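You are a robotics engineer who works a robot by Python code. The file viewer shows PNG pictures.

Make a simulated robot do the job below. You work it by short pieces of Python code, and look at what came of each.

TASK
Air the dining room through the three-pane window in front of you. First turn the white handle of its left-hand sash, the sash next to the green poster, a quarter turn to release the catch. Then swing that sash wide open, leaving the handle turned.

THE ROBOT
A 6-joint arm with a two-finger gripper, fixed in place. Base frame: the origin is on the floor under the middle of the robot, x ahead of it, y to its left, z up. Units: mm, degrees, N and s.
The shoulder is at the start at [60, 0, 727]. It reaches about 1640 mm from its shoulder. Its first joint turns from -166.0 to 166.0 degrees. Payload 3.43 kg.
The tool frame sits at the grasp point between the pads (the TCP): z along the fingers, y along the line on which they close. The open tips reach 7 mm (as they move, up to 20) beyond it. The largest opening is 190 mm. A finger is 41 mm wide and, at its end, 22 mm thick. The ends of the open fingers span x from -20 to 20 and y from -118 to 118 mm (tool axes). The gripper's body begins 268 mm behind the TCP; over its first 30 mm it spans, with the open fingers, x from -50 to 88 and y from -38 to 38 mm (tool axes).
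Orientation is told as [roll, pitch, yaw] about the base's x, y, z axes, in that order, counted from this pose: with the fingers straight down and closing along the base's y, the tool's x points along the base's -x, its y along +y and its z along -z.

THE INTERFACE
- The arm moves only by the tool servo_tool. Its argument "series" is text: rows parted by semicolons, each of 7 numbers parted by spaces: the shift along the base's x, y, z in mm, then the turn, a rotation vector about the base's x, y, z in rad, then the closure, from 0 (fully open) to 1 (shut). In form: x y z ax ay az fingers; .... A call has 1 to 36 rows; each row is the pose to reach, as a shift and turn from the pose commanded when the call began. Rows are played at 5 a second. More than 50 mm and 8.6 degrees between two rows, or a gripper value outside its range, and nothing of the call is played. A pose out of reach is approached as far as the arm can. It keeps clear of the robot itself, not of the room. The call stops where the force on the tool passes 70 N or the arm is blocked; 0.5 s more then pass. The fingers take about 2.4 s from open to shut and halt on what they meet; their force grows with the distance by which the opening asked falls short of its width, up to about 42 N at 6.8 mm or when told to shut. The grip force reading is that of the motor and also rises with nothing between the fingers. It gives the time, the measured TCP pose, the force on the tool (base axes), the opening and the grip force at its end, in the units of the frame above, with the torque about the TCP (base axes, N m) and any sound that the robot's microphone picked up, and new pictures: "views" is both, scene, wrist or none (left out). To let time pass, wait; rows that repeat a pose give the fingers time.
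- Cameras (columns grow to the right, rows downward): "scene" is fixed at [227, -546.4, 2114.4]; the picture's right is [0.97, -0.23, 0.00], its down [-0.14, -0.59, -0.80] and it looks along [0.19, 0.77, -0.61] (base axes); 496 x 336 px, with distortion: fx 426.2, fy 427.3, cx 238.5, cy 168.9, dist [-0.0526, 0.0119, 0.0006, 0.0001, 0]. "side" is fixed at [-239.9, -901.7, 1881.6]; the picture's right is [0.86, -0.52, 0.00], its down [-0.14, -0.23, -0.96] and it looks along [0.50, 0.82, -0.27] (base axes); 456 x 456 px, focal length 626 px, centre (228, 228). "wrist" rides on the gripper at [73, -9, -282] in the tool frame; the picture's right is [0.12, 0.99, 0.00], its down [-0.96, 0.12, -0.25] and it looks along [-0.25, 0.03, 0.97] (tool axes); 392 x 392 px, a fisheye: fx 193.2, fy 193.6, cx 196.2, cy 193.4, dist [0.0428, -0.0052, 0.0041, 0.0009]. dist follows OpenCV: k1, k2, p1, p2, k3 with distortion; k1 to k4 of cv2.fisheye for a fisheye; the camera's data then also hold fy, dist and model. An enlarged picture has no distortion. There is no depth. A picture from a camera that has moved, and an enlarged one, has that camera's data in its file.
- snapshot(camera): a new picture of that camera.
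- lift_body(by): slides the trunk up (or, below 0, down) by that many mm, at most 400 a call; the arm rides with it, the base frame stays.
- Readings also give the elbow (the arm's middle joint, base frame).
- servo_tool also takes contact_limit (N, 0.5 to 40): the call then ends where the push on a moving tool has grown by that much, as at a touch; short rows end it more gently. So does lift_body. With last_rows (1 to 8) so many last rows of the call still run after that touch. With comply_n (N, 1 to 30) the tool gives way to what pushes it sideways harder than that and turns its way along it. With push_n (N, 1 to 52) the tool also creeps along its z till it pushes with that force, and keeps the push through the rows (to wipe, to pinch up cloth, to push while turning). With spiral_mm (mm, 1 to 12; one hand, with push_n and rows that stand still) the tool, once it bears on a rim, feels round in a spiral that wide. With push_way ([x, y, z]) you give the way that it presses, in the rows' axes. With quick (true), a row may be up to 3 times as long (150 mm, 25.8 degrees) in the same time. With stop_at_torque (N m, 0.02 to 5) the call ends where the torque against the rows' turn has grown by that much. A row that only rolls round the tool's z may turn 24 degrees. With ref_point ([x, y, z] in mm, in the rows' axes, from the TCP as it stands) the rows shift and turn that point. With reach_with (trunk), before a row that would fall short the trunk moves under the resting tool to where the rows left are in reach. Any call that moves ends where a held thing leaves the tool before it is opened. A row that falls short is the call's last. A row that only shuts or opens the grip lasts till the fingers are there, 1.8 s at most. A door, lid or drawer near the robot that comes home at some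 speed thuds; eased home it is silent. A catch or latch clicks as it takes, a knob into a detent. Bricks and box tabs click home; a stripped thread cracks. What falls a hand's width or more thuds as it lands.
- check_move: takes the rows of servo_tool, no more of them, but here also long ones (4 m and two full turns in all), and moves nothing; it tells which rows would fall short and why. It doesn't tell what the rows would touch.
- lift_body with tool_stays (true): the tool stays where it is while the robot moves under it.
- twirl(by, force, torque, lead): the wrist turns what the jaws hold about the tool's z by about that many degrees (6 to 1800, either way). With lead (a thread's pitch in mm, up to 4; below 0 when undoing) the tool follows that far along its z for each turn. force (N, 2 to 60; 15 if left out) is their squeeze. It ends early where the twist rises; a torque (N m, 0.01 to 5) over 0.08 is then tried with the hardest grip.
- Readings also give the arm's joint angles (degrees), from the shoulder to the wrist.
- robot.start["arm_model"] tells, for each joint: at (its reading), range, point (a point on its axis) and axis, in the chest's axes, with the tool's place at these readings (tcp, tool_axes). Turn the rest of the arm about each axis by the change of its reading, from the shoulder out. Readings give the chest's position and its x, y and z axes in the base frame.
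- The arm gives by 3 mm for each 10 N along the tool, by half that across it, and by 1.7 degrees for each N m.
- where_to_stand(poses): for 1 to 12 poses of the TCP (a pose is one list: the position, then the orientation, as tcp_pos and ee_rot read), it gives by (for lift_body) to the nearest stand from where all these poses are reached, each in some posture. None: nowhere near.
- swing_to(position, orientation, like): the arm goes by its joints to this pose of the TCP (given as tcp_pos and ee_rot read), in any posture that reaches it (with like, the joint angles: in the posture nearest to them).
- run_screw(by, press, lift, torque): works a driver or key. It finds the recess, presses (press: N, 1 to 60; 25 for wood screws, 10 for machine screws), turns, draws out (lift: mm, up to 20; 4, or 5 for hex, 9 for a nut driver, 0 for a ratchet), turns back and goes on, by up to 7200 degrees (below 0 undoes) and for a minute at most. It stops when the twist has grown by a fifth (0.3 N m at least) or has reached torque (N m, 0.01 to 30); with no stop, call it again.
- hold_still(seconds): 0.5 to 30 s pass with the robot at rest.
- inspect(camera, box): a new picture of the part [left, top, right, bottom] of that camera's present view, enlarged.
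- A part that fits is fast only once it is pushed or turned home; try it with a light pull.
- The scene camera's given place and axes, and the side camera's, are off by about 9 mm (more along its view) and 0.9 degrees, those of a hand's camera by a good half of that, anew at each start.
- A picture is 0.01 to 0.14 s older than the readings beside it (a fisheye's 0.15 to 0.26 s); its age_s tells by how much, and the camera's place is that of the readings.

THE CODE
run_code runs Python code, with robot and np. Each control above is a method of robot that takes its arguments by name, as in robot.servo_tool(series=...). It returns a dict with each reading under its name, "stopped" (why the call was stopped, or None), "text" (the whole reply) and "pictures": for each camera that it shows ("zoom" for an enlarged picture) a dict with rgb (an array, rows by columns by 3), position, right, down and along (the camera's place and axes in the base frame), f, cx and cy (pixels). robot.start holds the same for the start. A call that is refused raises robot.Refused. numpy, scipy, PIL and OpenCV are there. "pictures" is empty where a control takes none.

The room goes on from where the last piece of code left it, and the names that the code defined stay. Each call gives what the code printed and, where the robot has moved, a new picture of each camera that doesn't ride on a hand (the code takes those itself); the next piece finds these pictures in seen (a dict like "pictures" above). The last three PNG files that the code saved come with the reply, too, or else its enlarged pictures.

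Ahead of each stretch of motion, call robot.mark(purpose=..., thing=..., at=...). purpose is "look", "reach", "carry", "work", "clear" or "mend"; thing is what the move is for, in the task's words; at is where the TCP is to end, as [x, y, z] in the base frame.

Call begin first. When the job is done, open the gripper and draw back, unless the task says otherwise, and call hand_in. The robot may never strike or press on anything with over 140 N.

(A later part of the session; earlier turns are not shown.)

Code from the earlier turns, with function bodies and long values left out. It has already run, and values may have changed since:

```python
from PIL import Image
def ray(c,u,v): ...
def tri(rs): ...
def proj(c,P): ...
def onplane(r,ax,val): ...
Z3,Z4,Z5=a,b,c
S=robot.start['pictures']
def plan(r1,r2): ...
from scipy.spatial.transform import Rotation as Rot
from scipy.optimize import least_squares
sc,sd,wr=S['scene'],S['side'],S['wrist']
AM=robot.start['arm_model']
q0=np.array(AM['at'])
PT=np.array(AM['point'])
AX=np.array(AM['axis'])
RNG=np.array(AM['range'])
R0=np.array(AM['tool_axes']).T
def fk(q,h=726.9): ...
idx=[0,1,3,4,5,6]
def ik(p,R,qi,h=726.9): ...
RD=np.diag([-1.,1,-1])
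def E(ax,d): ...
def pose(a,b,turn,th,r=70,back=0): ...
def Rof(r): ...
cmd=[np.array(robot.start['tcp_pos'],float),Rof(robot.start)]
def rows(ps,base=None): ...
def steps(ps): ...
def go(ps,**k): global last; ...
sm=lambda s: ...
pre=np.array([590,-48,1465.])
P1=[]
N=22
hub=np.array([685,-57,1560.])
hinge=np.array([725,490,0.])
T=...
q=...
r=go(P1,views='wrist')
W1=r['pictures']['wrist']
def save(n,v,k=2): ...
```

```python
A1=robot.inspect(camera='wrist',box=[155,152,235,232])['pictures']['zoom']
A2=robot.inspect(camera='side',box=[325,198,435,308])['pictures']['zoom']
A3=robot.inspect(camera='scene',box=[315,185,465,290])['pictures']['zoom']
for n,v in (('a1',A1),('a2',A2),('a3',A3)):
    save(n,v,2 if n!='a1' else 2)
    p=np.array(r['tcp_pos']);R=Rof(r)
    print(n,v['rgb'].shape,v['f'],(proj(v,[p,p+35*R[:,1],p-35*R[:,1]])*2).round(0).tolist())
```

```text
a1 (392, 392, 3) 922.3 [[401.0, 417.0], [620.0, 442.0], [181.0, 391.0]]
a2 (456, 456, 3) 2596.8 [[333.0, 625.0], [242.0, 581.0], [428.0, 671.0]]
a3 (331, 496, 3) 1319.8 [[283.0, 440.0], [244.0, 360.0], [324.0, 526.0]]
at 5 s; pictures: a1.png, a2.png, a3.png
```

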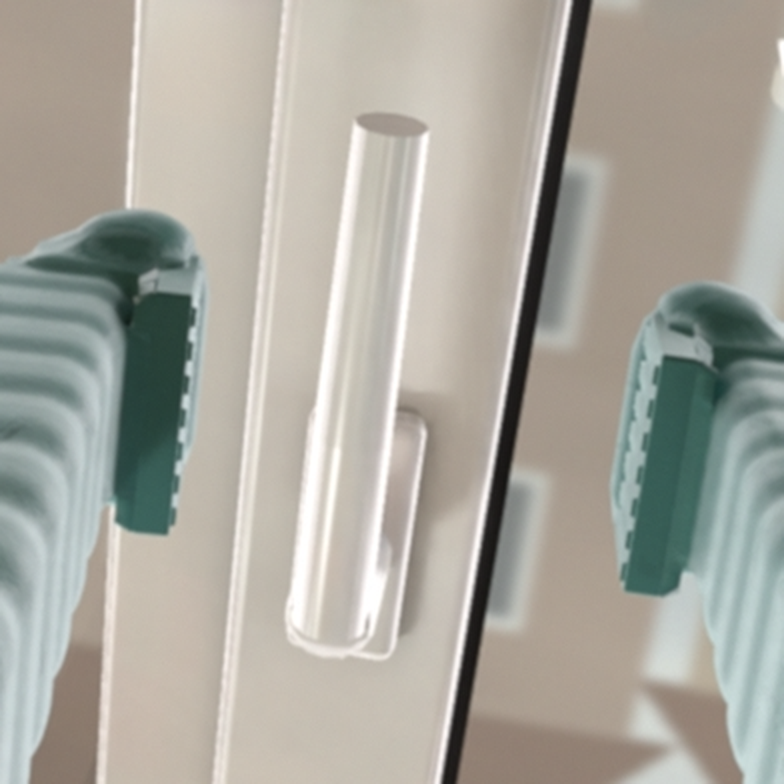

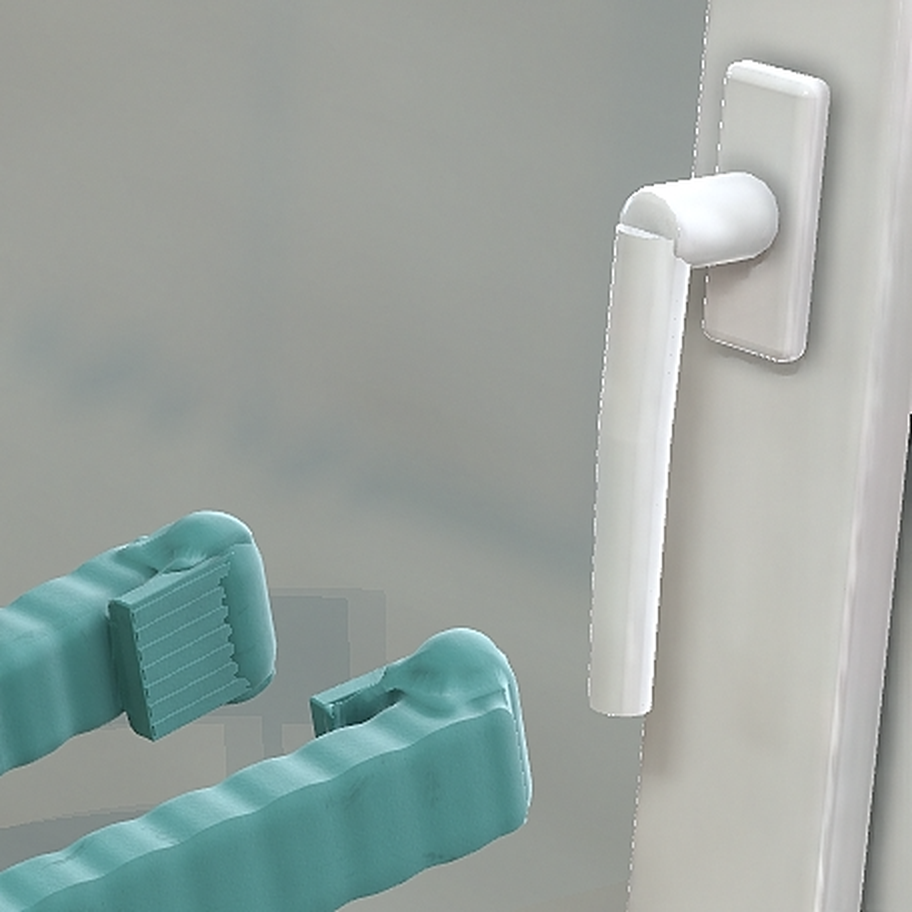

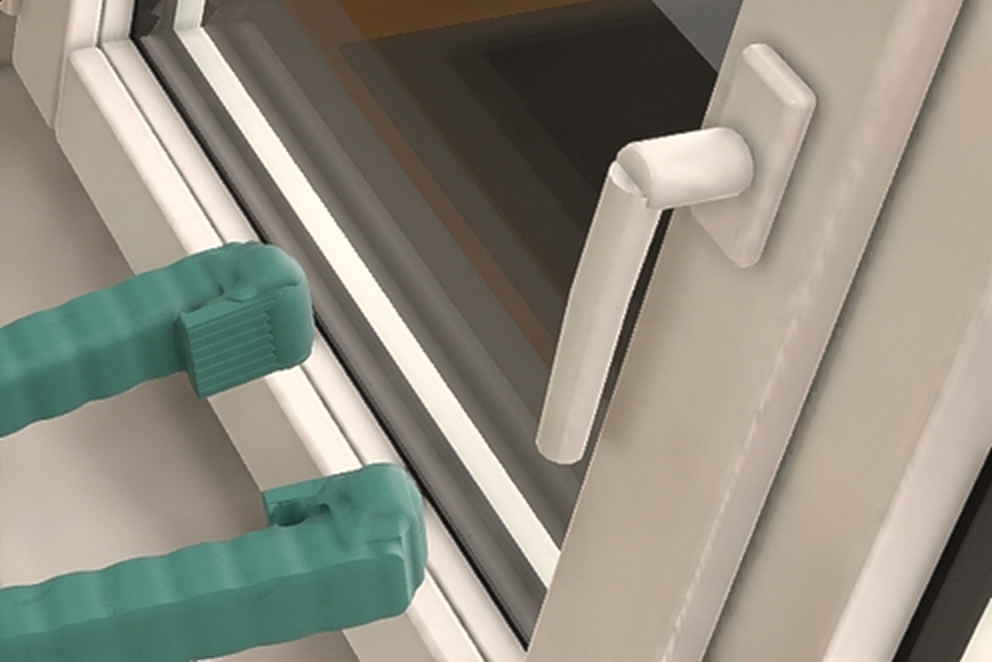

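```python
A4=robot.inspect(camera='scene',box=[270,140,370,220])['pictures']['zoom']
A5=robot.inspect(camera='side',box=[210,260,310,360])['pictures']['zoom']
save('a4',A4);save('a5',A5)
T0=(np.array(robot.start['tcp_pos']),Rof(robot.start));T1=(np.array(r['tcp_pos']),Rof(r))
def corr(c,e):
    B=np.array([c['right'],c['down'],c['along']]).T
    B2=B@Rot.from_rotvec(np.radians(e[3:])).as_matrix()
    d=dict(c);d['position']=np.array(c['position'])+B@e[:3];d['right'],d['down'],d['along']=B2.T
    return d
CAM={'A1':(A1,0,2),'W1':(W1,0,3),'wr':(wr,0,3),'A2':(A2,1,2),'Z3':(Z3,1,2),'sd':(sd,1,3),'A5':(A5,1,2),'A3':(A3,2,2),'sc':(sc,2,3),'A4':(A4,2,2)}
pads=[((-1,1),{'A1':(622,590),'A2':(130,606),'A3':(189,329)}),((1,1),{'A1':(660,356),'A2':(154,740),'A3':(204,397)}),((-1,-1),{'A1':(173,531),'A2':(312,699),'A3':(263,493)}),((1,-1),{'A1':(195,294)})]
pts={'tip':{'A1':(392,125),'A2':(620,709),'A3':(559,449)},'hub':{'A1':(329,620),'A2':(648,226),'A3':(632,175)},
'pl_bl':{'A1':(424,415),'A2':(704,335)},'pl_tl':{'A1':(390,658),'A2':(727,66),'A3':(745,47)},'pl_br':{'A2':(793,362),'A3':(744,268),'A1':(312,405)},
'in_l':{'A3':(72,52),'Z3':(318,312),'wr':(1022,845)},'in_r':{'wr':(440,825),'Z3':(768,570),'W1':(690,155),'sc':(1168,912)},
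'bj_r':{'wr':(452,770),'Z3':(765,665),'W1':(695,70)},'br':{'W1':(598,60),'Z3':(842,715)},'bj_l':{'A3':(54,128),'Z3':(312,388),'wr':(995,805)},
'h_top':{'wr':(1122,876),'Z3':(259,205)},'h_bot':{'wr':(1062,820),'Z3':(258,310)}}
def ba():
    names=list(pts)
    x0=np.r_[np.zeros(18),[18,35,-20],[45,70],np.concatenate([tri([ray(CAM[c][0],u/CAM[c][2],v/CAM[c][2]) for c,(u,v) in pts[n].items()])[0] for n in names])]
    def f(x):
        e=x[:18].reshape(3,6);res=[(e/np.array([[3,3,3,.35,.35,.35],[6,6,9,.6,.6,.6],[6,6,9,.6,.6,.6]])).ravel(),(x[18:23]-[18,35,-20,45,70])/[3,2,4,15,15]]
        C={k:corr(v[0],e[v[1]]) for k,v in CAM.items()}
        def ob(P,o,s=3):
            for c,uv in o.items(): res.append((proj(C[c],P)[0]*CAM[c][2]-uv)/s)
        for (sx,sy),o in pads: ob(T1[0]+T1[1]@(x[18:21]*[sx,sy,1]),o)
        ob(PT[5]+[0,0,727]-x[21]*AX[5],{'sc':(1045,522),'sd':(1020,570)},6)
        ob(PT[3]+[0,0,727]-x[22]*AX[3],{'sc':(322,958),'sd':(378,1060)},8)
        for i,n in enumerate(names): ob(x[23+3*i:26+3*i],pts[n])
        return np.concatenate(res)
    s=least_squares(f,x0,loss='soft_l1')
    print(s.cost,np.round(s.x[:18].reshape(3,6),2).tolist(),s.x[18:23])
    cov=np.sqrt(np.diag(np.linalg.inv(s.jac.T@s.jac)))
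    for i,n in enumerate(names): print(n,s.x[23+3*i:26+3*i],cov[23+3*i:26+3*i])
    return s.x[:18].reshape(3,6)
ERR=ba()
```

```text
16.323273391183456 [[-0.37, 2.26, -7.78, 0.02, -0.31, -0.57], [3.91, -0.11, -1.0, 0.43, -0.08, -0.76], [1.51, 6.41, -9.33, 0.18, -0.7, 0.31]] [ 18.3  34.5 -25.5  47.7  67. ]
tip [ 672.6  -65.6 1448.5] [1.7 0.8 1. ]
hub [ 669.1  -64.5 1568.9] [1.7 0.9 1.2]
pl_bl [ 706.6  -51.6 1533.2] [2.1 1.1 1.4]
pl_tl [ 704.5  -51.8 1601.9] [1.9 1.1 1.3]
pl_br [ 706.6  -78.8 1534.6] [1.8 1.  1.1]
in_l [ 716.   395.4 1228.9] [6.1 9.5 6.7]
in_r [ 714.3  -32.8 1230.4] [2.3 1.2 1.9]
bj_r [ 712.1  -37.5 1174.5] [2.9 1.4 2.3]
br [ 710.7  -96.  1175.1] [3.5 1.8 2.5]
bj_l [ 716.3  402.7 1169.9] [ 6.2 10.2  7.6]
h_top [ 707.2  457.8 1289.3] [14.3 23.8 11.5]
h_bot [ 707.4  455.9 1210.8] [10.2 16.8 10. ]
at 5 s; pictures: a4.png, a5.png
```

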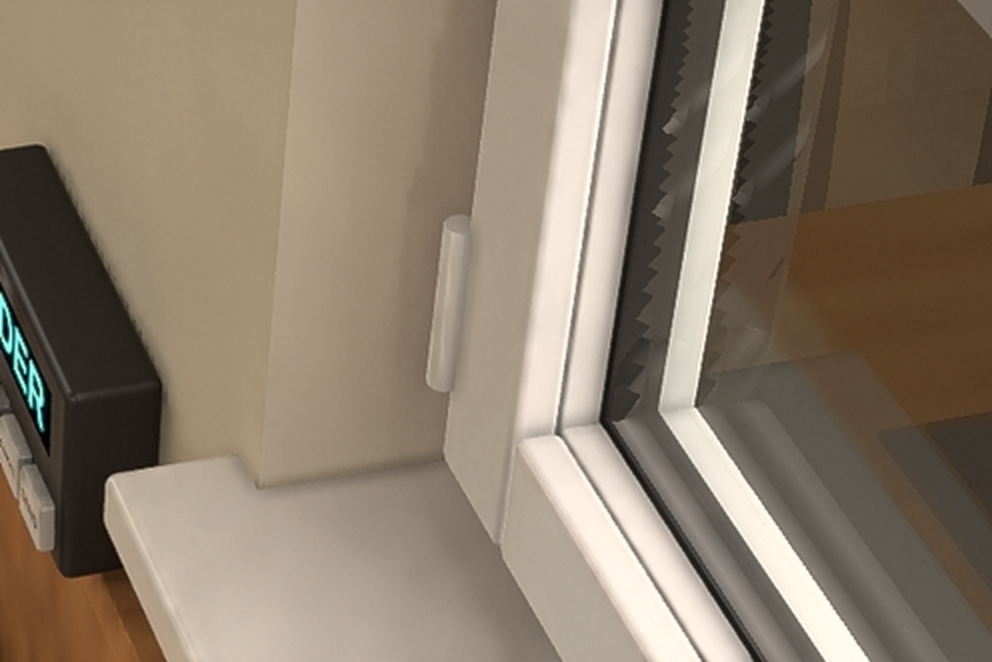

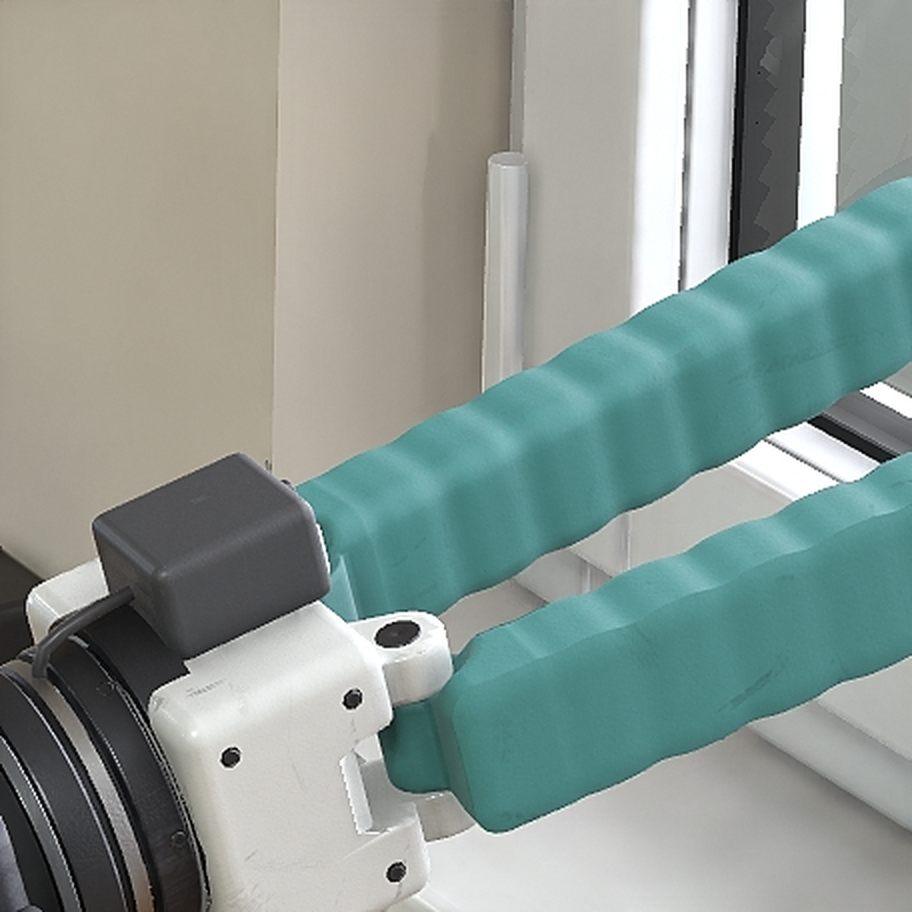

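```python
pts['h_top'].update({'A4':(458,222),'A5':(507,158)});pts['h_bot'].update({'A4':(440,384)})
pts['bl']={'A4':(445,455),'Z3':(264,358),'wr':(1035,802)}
pts['wall']={'A4':(259,488),'Z3':(158,405),'wr':(1062,718)}
ERR=ba()
hub=np.array([672,-65,1568.]);hinge=np.array([710,462,0.])
RG=70
pg,Rg=pose(-15,0,0,0,r=RG)
def slerp(Ra,Rb,s): return Rot.from_rotvec(Rot.from_matrix(Rb@Ra.T).as_rotvec()*s).as_matrix()@Ra
P2=[]
N=9
for i in range(1,N+1):
    s=sm(i/N); s2=sm(min(1,i/(N-1)))
    p=cmd[0]+(pg-cmd[0])*[s,s2,s]
    P2.append((p,slerp(cmd[1],Rg,s),0.63+0.09*s))
q=np.array(r['joint angles'])
T=[(*pose(-15,0,t,th,r=RG),1) for t,th in [(15,0),(30,0),(45,0),(60,0),(75,0),(90,0),(90,5),(90,10),(90,15),(90,20),(90,23),(90,25),(90,26)]]
for p,R,g in P2+T:
    q,e=ik(p,R,q);print(p,q,round(e,1),fk(q)[2][3],fk(q)[2][5])
print(robot.check_move(series=rows(P2+T))['text'])
```

```text
16.834551679036586 [[-0.42, 2.26, -7.79, 0.01, -0.3, -0.55], [4.45, -0.08, -1.12, 0.42, -0.1, -0.77], [1.6, 6.59, -9.26, 0.19, -0.71, 0.31]] [ 18.3  34.5 -25.5  47.6  67.1]
tip [ 672.5  -65.6 1448.5] [1.7 0.8 1. ]
hub [ 669.1  -64.5 1568.9] [1.7 0.9 1.2]
pl_bl [ 706.5  -51.5 1533.2] [2.1 1.  1.4]
pl_tl [ 704.4  -51.8 1601.9] [1.8 1.  1.3]
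pl_br [ 706.6  -78.7 1534.6] [1.8 0.9 1.1]
in_l [ 716.   395.7 1228.7] [5.5 8.8 6.3]
in_r [ 714.3  -32.8 1230.5] [2.3 1.2 1.9]
bj_r [ 712.   -37.5 1174.5] [2.8 1.4 2.3]
br [ 710.7  -95.9 1175.1] [3.5 1.8 2.4]
bj_l [ 716.4  403.1 1169.7] [5.7 9.5 7.2]
h_top [ 708.   458.7 1289.8] [4.9 8.5 4.9]
h_bot [ 707.1  455.5 1210.9] [5.5 9.7 6.7]
bl [ 712.3  454.  1173.7] [5.6 9.8 7.1]
wall [ 648.   493.2 1135.6] [ 5.  10.1  7.4]
[ 592.8  -48.7 1466.1] [  5.9 -36.2   0.  127.9  -3.  -16.7   3.1] 0.0 [-317.4   38.8 1326.2] [ 193.5  -13.8 1358.8]
[ 600.3  -50.7 1469.2] [  7.7 -35.5   0.  127.3 -10.4 -17.2  10.8] 0.0 [-308.4   49.5 1331. ] [ 200.7  -19.1 1361.8]
[ 611.3  -53.4 1473.6] [  9.9 -34.4   0.  126.5 -19.2 -18.2  19.9] 0.0 [-294.9   62.  1337.9] [ 211.3  -26.6 1366.2]
[ 624.2  -56.5 1478.8] [ 12.2 -33.1   0.  125.5 -27.1 -19.7  28.1] 0.0 [-278.6   72.8 1345.9] [ 223.9  -35.4 1371.4]
[ 637.8  -59.6 1484.2] [ 14.1 -31.7   0.  124.5 -33.3 -21.3  34.6] 0.0 [-261.5   80.4 1354. ] [ 237.2  -44.5 1376.9]
[ 650.7  -62.3 1489.4] [ 15.5 -30.4   0.  123.4 -37.6 -22.8  39.1] 0.0 [-245.4   84.8 1361.5] [ 250.   -53.  1382.1]
[ 661.7  -64.3 1493.8] [ 16.5 -29.3   0.  122.5 -40.5 -24.   42.1] 0.0 [-232.2   86.5 1367.4] [ 260.8  -59.7 1386.5]
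[ 669.2  -65.  1496.9] [ 17.  -28.6   0.  121.8 -41.9 -24.7  43.7] 0.0 [-223.6   86.5 1371.3] [ 268.3  -63.8 1389.5]
[ 672.  -65. 1498.] [ 17.1 -28.3   0.  121.6 -42.3 -24.9  44.1] 0.0 [-220.5   86.  1372.7] [ 271.1  -65.  1390.6]
[ 672.   -46.9 1500.4] [  5.2 -29.    0.  121.2  -4.  -16.7  19.6] 0.0 [-240.7   27.  1368.8] [ 271.1  -19.1 1396.7]
[ 672.   -30.  1507.4] [ -6.4 -28.9   0.  119.2  45.9 -19.2 -16.6] 0.0 [-238.3  -33.6 1369.6] [ 271.1   23.7 1414.4]
[ 672.   -15.5 1518.5] [-16.  -28.    0.  115.7  71.6 -27.7 -28.7] 0.0 [-219.2  -80.  1374. ] [ 271.1   60.4 1442.6]
[ 672.    -4.4 1533. ] [-22.8 -26.7   0.  111.   85.3 -35.6 -28.7] 0.0 [-194.5 -107.  1380.3] [ 271.1   88.6 1479.3]
[ 672.     2.6 1549.9] [-26.7 -25.4   0.  105.4  95.5 -41.4 -25.2] 0.0 [-172.3 -117.1 1386.8] [ 271.1  106.3 1522.1]
[ 672.    5. 1568.] [-28.  -24.    0.   99.4 105.1 -45.  -20.9] 0.0 [-155.9 -115.1 1392.7] [ 271.1  112.4 1568. ]
[ 632.3   10.1 1568. ] [-39.8 -24.2   0.   99.5  98.4 -60.9 -16.9] 0.0 [-129.1 -157.8 1392.1] [ 242.3  152.  1568. ]
[ 593.2   18.5 1568. ] [-51.  -23.2   0.   99.   93.5 -76.4 -14.6] 0.0 [ -88.2 -183.1 1396. ] [ 217.1  193.9 1568. ]
[ 555.    30.4 1568. ] [-60.3 -21.4   0.   98.   89.9 -90.3 -13.4] 0.0 [ -45.8 -185.7 1403.3] [ 195.6  237.9 1568. ]
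[ 518.    45.6 1568. ] [ -67.4  -18.8    0.    96.5   87.3 -102.1  -12.6] 0.0 [ -10.4 -169.3 1412.1] [ 178.   283.6 1568. ]
[ 496.5   56.2 1568. ] [ -70.6  -17.     0.    95.3   86.1 -108.2  -12.3] 0.0 [   6.4 -152.7 1417.5] [ 169.4  311.6 1568. ]
[ 482.4   63.9 1568. ] [ -72.5  -15.8    0.    94.5   85.4 -112.   -12.2] 0.0 [  15.9 -139.7 1421. ] [ 164.5  330.6 1568. ]
[ 475.5   67.9 1568. ] [ -73.3  -15.1    0.    94.    85.  -113.8  -12.1] 0.0 [  20.2 -132.6 1422.6] [ 162.3  340.1 1568. ]
every row is in reach
at 5 s; pictures: scene, side
```

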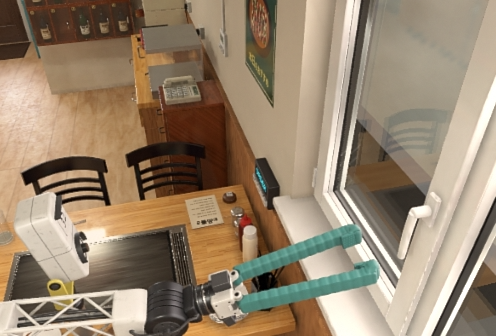

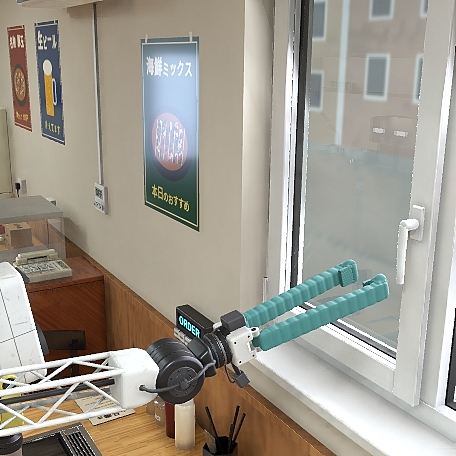

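```python
hub=np.array([675,-65,1568.]);hinge=np.array([708,458,0.])
pg,Rg=pose(-15,0,0,0,r=RG)
P2=[]
for i in range(1,N+1):
    s=sm(i/N); s2=sm(min(1,i/(N-1)))
    p=cmd[0]+(pg-cmd[0])*[s,s2,s]
    P2.append((p,slerp(cmd[1],Rg,s),0.63+0.12*s))
P2.append((pg,Rg,1.0))
robot.mark(purpose='reach',thing='white handle of the left-hand sash',at=pg.round().tolist())
r=go(P2,views='wrist')
B1=robot.inspect(camera='wrist',box=[145,142,245,242])['pictures']['zoom']
B2=robot.inspect(camera='side',box=[335,190,445,300])['pictures']['zoom']
B3=robot.inspect(camera='scene',box=[335,175,485,280])['pictures']['zoom']
```

```text
time: 8.1
tcp_pos: [673.7, -63.9, 1498.7]
ee_rot: [-179.8, -75.1, 179.9]
wrist_force: [-0.2, 0.3, -0.4]
wrist_torque: [0.0, -0.03, 0.02]
gripper_width: 14.9
grasp_force: 42.2
joint angles: [17.0, -28.1, 0.0, 121.5, -42.4, -24.9, 44.2]
elbow: [-220.5, 84.3, 1373.0]
joints allow a turn about the tool's z of: [130.0, -210.0]
trunk travel left (down, up): [-102.0, 138.0]
chest position: [-0.9, -0.2, 726.9]
chest axes: [[1.0, 0.0001, 0.0], [-0.0001, 1.0, -0.0001], [0.0, 0.0001, 1.0]]
at 8 s; pictures: scene, side, 021_zoom.png, 022_zoom.png, 023_zoom.png
```

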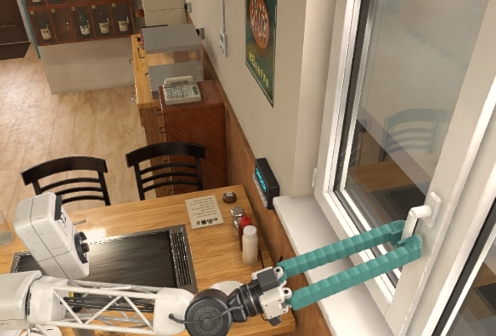

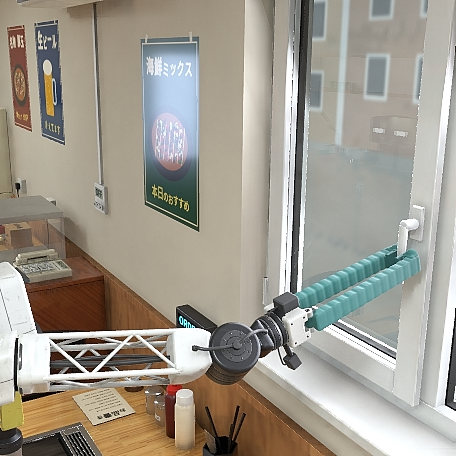

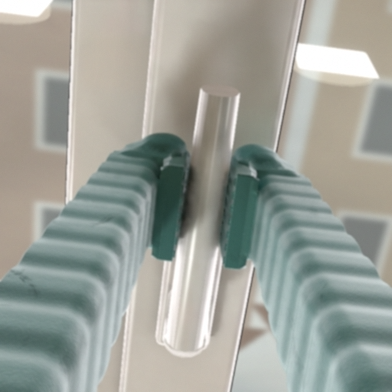

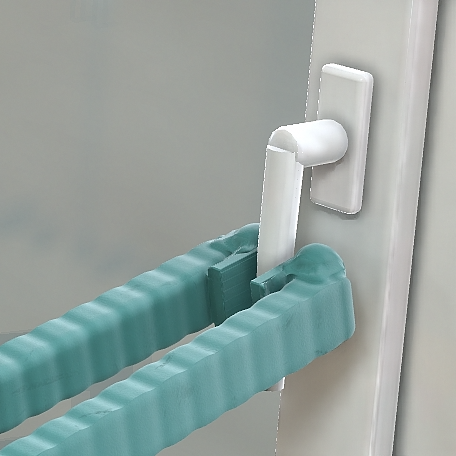

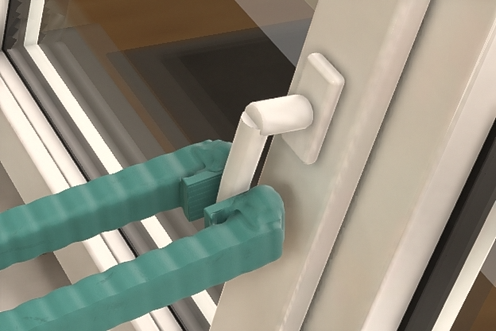

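```python
def prof(n,k=3):
    v=np.minimum(np.minimum(np.arange(1,n+1),np.arange(n,0,-1)),k).astype(float)
    return np.cumsum(v)/v.sum()
P3=[(*pose(-15,0,90*s,0,r=RG),1.0) for s in prof(24)]
print(steps(P3))
robot.mark(purpose='work',thing='white handle of the left-hand sash',at=P3[-1][0].round().tolist())
r=go(P3,views='wrist',contact_limit=35)
B1=robot.inspect(camera='wrist',box=[145,142,245,242])['pictures']['zoom']
B2=robot.inspect(camera='side',box=[335,165,445,275])['pictures']['zoom']
B3=robot.inspect(camera='scene',box=[335,135,485,240])['pictures']['zoom']
```

```text
(np.float64(4.996926737457403), np.float64(4.090909090909103))
time: 13.6
tcp_pos: [674.7, 7.7, 1563.2]
ee_rot: [90.3, -2.2, -104.6]
wrist_force: [0.4, 6.0, -10.8]
wrist_torque: [-1.38, 0.24, 0.72]
gripper_width: 13.9
grasp_force: 42.0
joint angles: [-27.7, -24.1, 0.0, 100.2, 104.3, -44.1, -22.1]
elbow: [-158.6, -112.6, 1389.7]
joints allow a turn about the tool's z of: [190.0, -150.0]
trunk travel left (down, up): [-102.0, 138.0]
chest position: [-0.8, -0.1, 726.9]
chest axes: [[1.0, 0.0001, -0.0002], [-0.0001, 1.0, -0.0002], [0.0002, 0.0002, 1.0]]
at 14 s; pictures: scene, side, 026_zoom.png, 027_zoom.png, 028_zoom.png
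```

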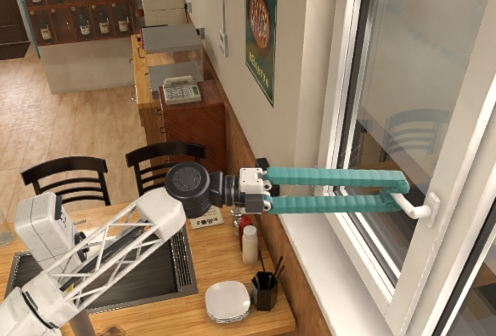

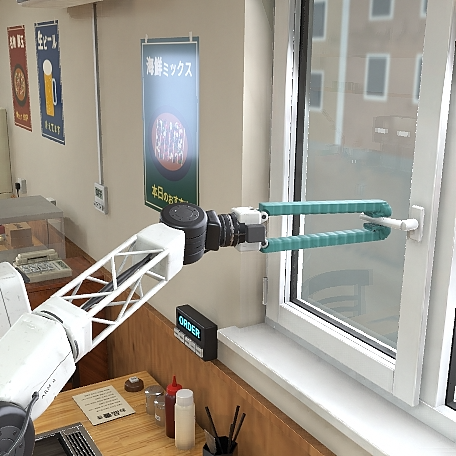

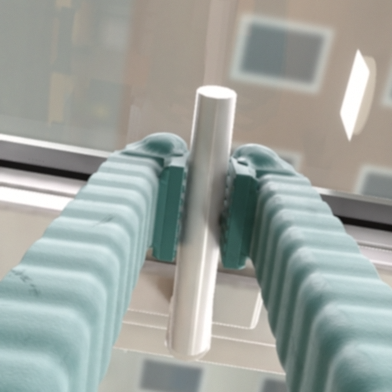

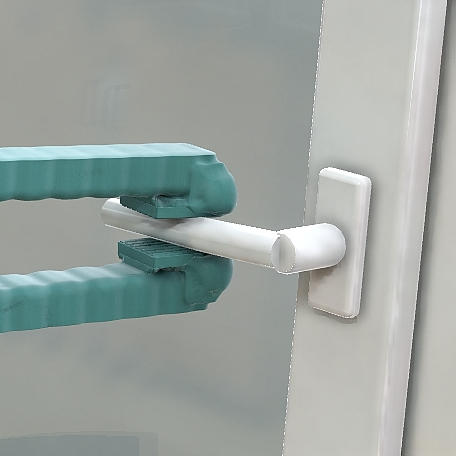

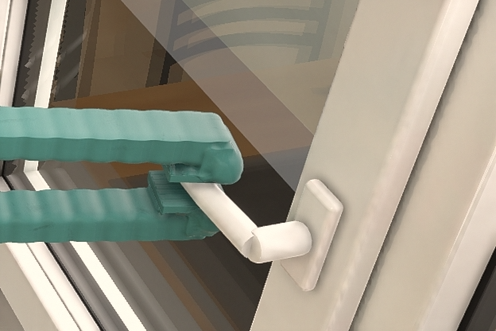

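```python
c1,c2,c3=corr(B1,ERR[0]),corr(B2,ERR[1]),corr(B3,ERR[2])
tip=tri([ray(c1,216,92),ray(c2,108,211)]);hb=tri([ray(c1,188,340),ray(c2,283,253),ray(c3,253,246)])
print(tip,hb);d=tip[0]-hb[0];print(np.degrees(np.arctan2(d[1],-d[2])))
t2=onplane(ray(c2,108,211),0,672.5);h2=onplane(ray(c2,283,253),0,669.1);d=t2-h2;print(t2,h2,np.degrees(np.arctan2(d[1],-d[2])))
```

```text
(array([ 670.7,   56.3, 1560.4]), [0.7, 0.7]) (array([ 670.2,  -63.2, 1567.1]), [0.4, 0.6, 0.8])
86.79096037371497
[ 672.5   58.3 1560.5] [ 669.1  -64.9 1567.8] 86.60900386604172
at 14 s; pictures: none, as the robot has not moved
```

```python
RG=72.5
P4=[(*pose(-15,0,t,th,r=rr),1.0) for t,th,rr in [(91.7,0,71),(93.2,0,72),(93.4,0,72.5),(92,0.15,RG),(90.7,0.5,RG),(90.3,1.0,RG),(90.3,1.6,RG),(90.3,2.2,RG),(90.3,2.8,RG),(90.3,3.4,RG)]]
robot.mark(purpose='work',thing='left-hand sash, by its white handle',at=P4[-1][0].round().tolist())
r=go(P4,views='wrist',contact_limit=38)
B1=robot.inspect(camera='wrist',box=[145,142,245,242])['pictures']['zoom']
B2=robot.inspect(camera='side',box=[335,165,445,275])['pictures']['zoom']
B3=robot.inspect(camera='scene',box=[335,135,485,240])['pictures']['zoom']
```

```text
time: 16.0
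tcp_pos: [646.8, 10.1, 1569.4]
ee_rot: [90.2, 0.1, -108.7]
wrist_force: [0.2, 0.1, 2.8]
wrist_torque: [0.03, -0.04, -0.3]
gripper_width: 13.5
grasp_force: 41.3
joint angles: [-36.4, -23.9, 0.0, 99.4, 99.8, -56.3, -17.3]
elbow: [-136.0, -147.7, 1394.2]
joints allow a turn about the tool's z of: [190.0, -150.0]
trunk travel left (down, up): [-102.0, 138.0]
chest position: [-0.9, -0.3, 726.9]
chest axes: [[1.0, 0.0001, 0.0001], [-0.0001, 1.0, 0.0], [-0.0001, 0.0, 1.0]]
at 16 s; pictures: scene, side, 031_zoom.png, 032_zoom.png, 033_zoom.png
```

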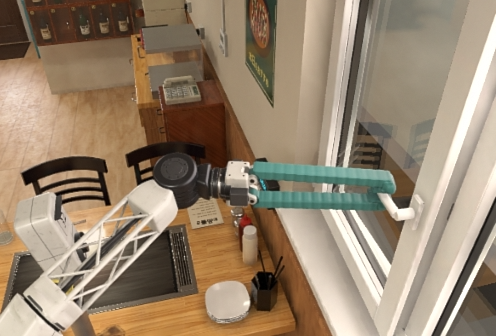

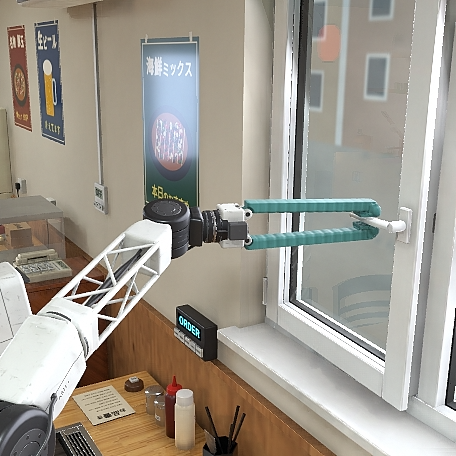

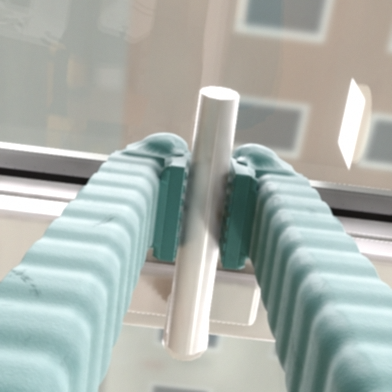

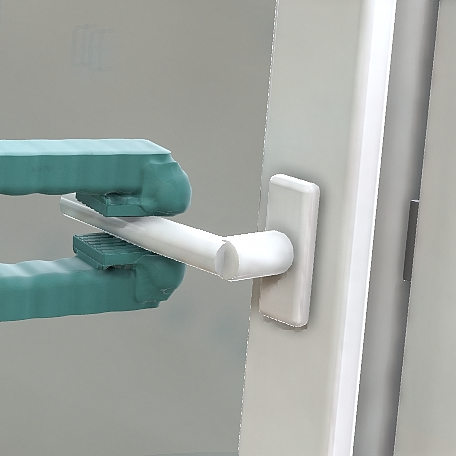

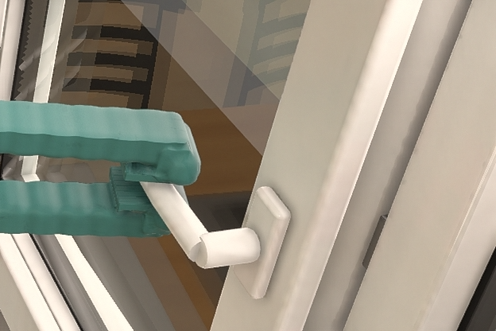

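```python
P5=[(*pose(-15,0,90.3,3.4+(24.5-3.4)*s,r=RG),1.0) for s in prof(16,4)]
print(steps(P5),robot.check_move(series=rows(P5))['text'])
robot.mark(purpose='work',thing='left-hand sash, by its white handle',at=P5[-1][0].round().tolist())
r=go(P5,views='wrist')
B1=robot.inspect(camera='wrist',box=[145,142,245,242])['pictures']['zoom']
B2=robot.snapshot(camera='side')['pictures']['side']
B3=robot.snapshot(camera='scene')['pictures']['scene']
save('b1',B1,1);save('b2',B2);save('b3',B3)
```

```text
(np.float64(12.795573663374997), np.float64(1.623076923076932)) every row is in reach
time: 19.5
tcp_pos: [489.8, 62.9, 1568.6]
ee_rot: [90.1, 0.1, -129.5]
wrist_force: [1.9, 4.6, 1.2]
wrist_torque: [-0.07, 0.0, -0.06]
gripper_width: 13.5
grasp_force: 41.4
joint angles: [-71.4, -16.0, 0.0, 94.6, 85.7, -110.3, -12.0]
elbow: [10.8, -140.1, 1420.3]
joints allow a turn about the tool's z of: [180.0, -160.0]
trunk travel left (down, up): [-102.0, 138.0]
chest position: [-0.9, -0.1, 726.9]
chest axes: [[1.0, -0.0001, 0.0], [0.0001, 1.0, -0.0003], [0.0, 0.0003, 1.0]]
at 20 s; pictures: scene, side, b1.png, b2.png, b3.png
```

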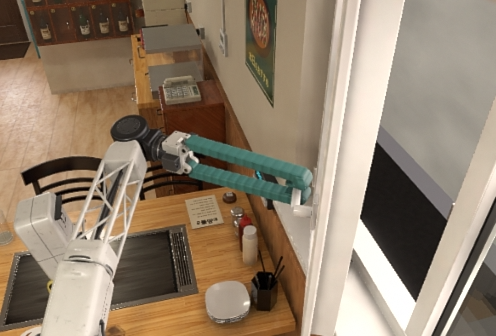

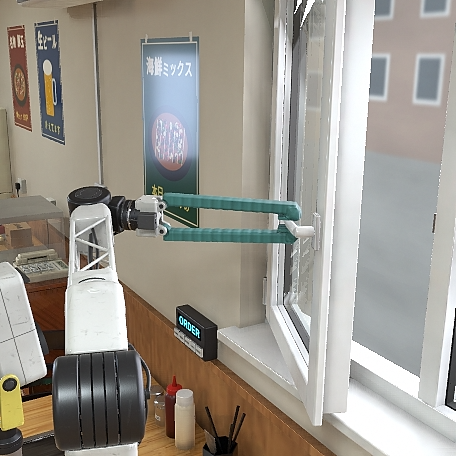

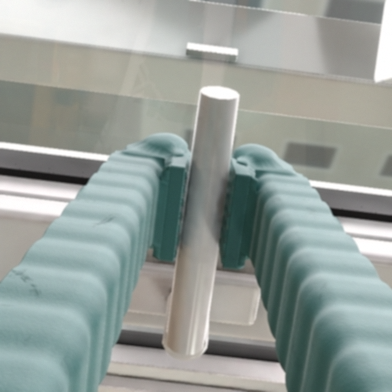

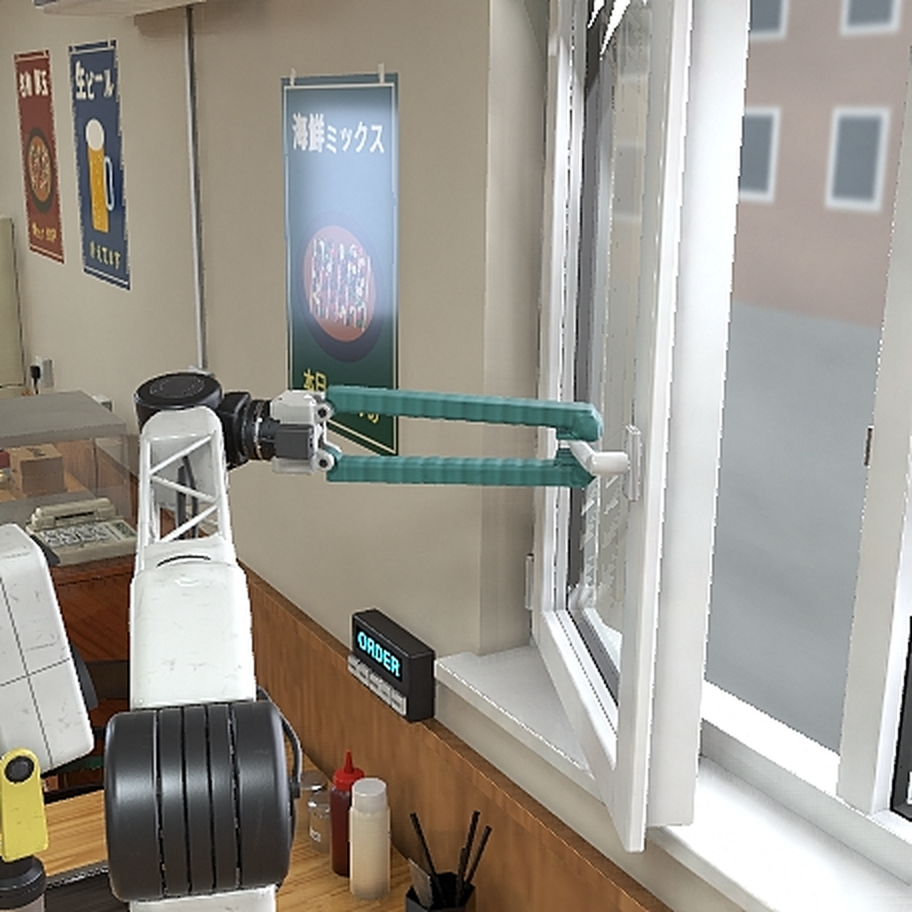

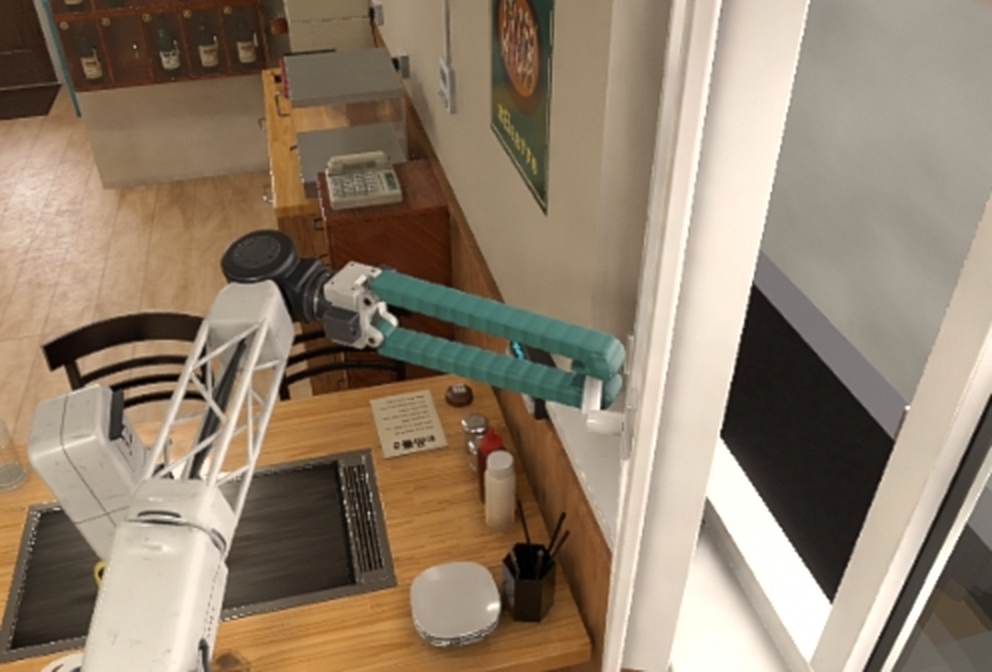

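```python
TH=24.5
def UV(th):
    t=np.radians(th);return np.array([-np.sin(t),-np.cos(t),0]),np.array([np.cos(t),-np.sin(t),0])
def tosash(p,th=TH):
    u,v=UV(th);d=p-hinge;return np.stack([d@u,d@v,p[...,2]],-1)
c2,c3=corr(B2,ERR[1]),corr(B3,ERR[2])
for n,a,b in [('outer edge',(726,350),(752,280)),('lip back',(677,350),(674,280))]:
    P=plan(ray(c2,a[0]/2,a[1]/2),ray(c3,b[0]/2,b[1]/2));print(n,P,tosash(P[0]))
for n,a,z in [('lip front',(625,850),1174),('lip back',(644,850),1174),('body outer',(692,823),1186),('body outer',(692,823),1192),('body in',(647,827),1186)]:
    P=onplane(ray(c2,a[0]/2,a[1]/2),2,z);print(n,P,tosash(P))
print('mullion',plan(ray(c2,868/2,445/2),ray(c3,905/2,415/2)))
C1=robot.inspect(camera='side',box=[270,330,380,440])['pictures']['zoom'];save('c1',C1)
C2=robot.inspect(camera='side',box=[255,0,456,200])['pictures']['zoom'];save('c2',C2)
save('c3',r['pictures']['wrist'],2)
```

```text
outer edge (array([ 562.9,  -55.4, 1676.4]), array([ 562.9,  -55.4, 1742.5])) [ 527.3   80.9 1676.4]
lip back (array([ 479.6,  -83.4, 1687.9]), array([ 479.6,  -83.4, 1773.4])) [ 587.4   16.7 1687.9]
lip front [ 483.6  -45.4 1174. ] [ 551.1    4.6 1174. ]
lip back [ 500.2  -54.9 1174. ] [ 552.9   23.6 1174. ]
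body outer [ 561.7  -55.3 1186. ] [ 527.8   79.7 1186. ]
body outer [ 554.8  -62.7 1192. ] [ 537.3   76.5 1192. ]
body in [ 516.7  -38.3 1186. ] [ 530.9   31.7 1186. ]
mullion (array([ 751.2,  -69.2, 1565.8]), array([ 751.2,  -69.2, 1569.1]))
at 20 s; pictures: c1.png, c2.png, c3.png
```

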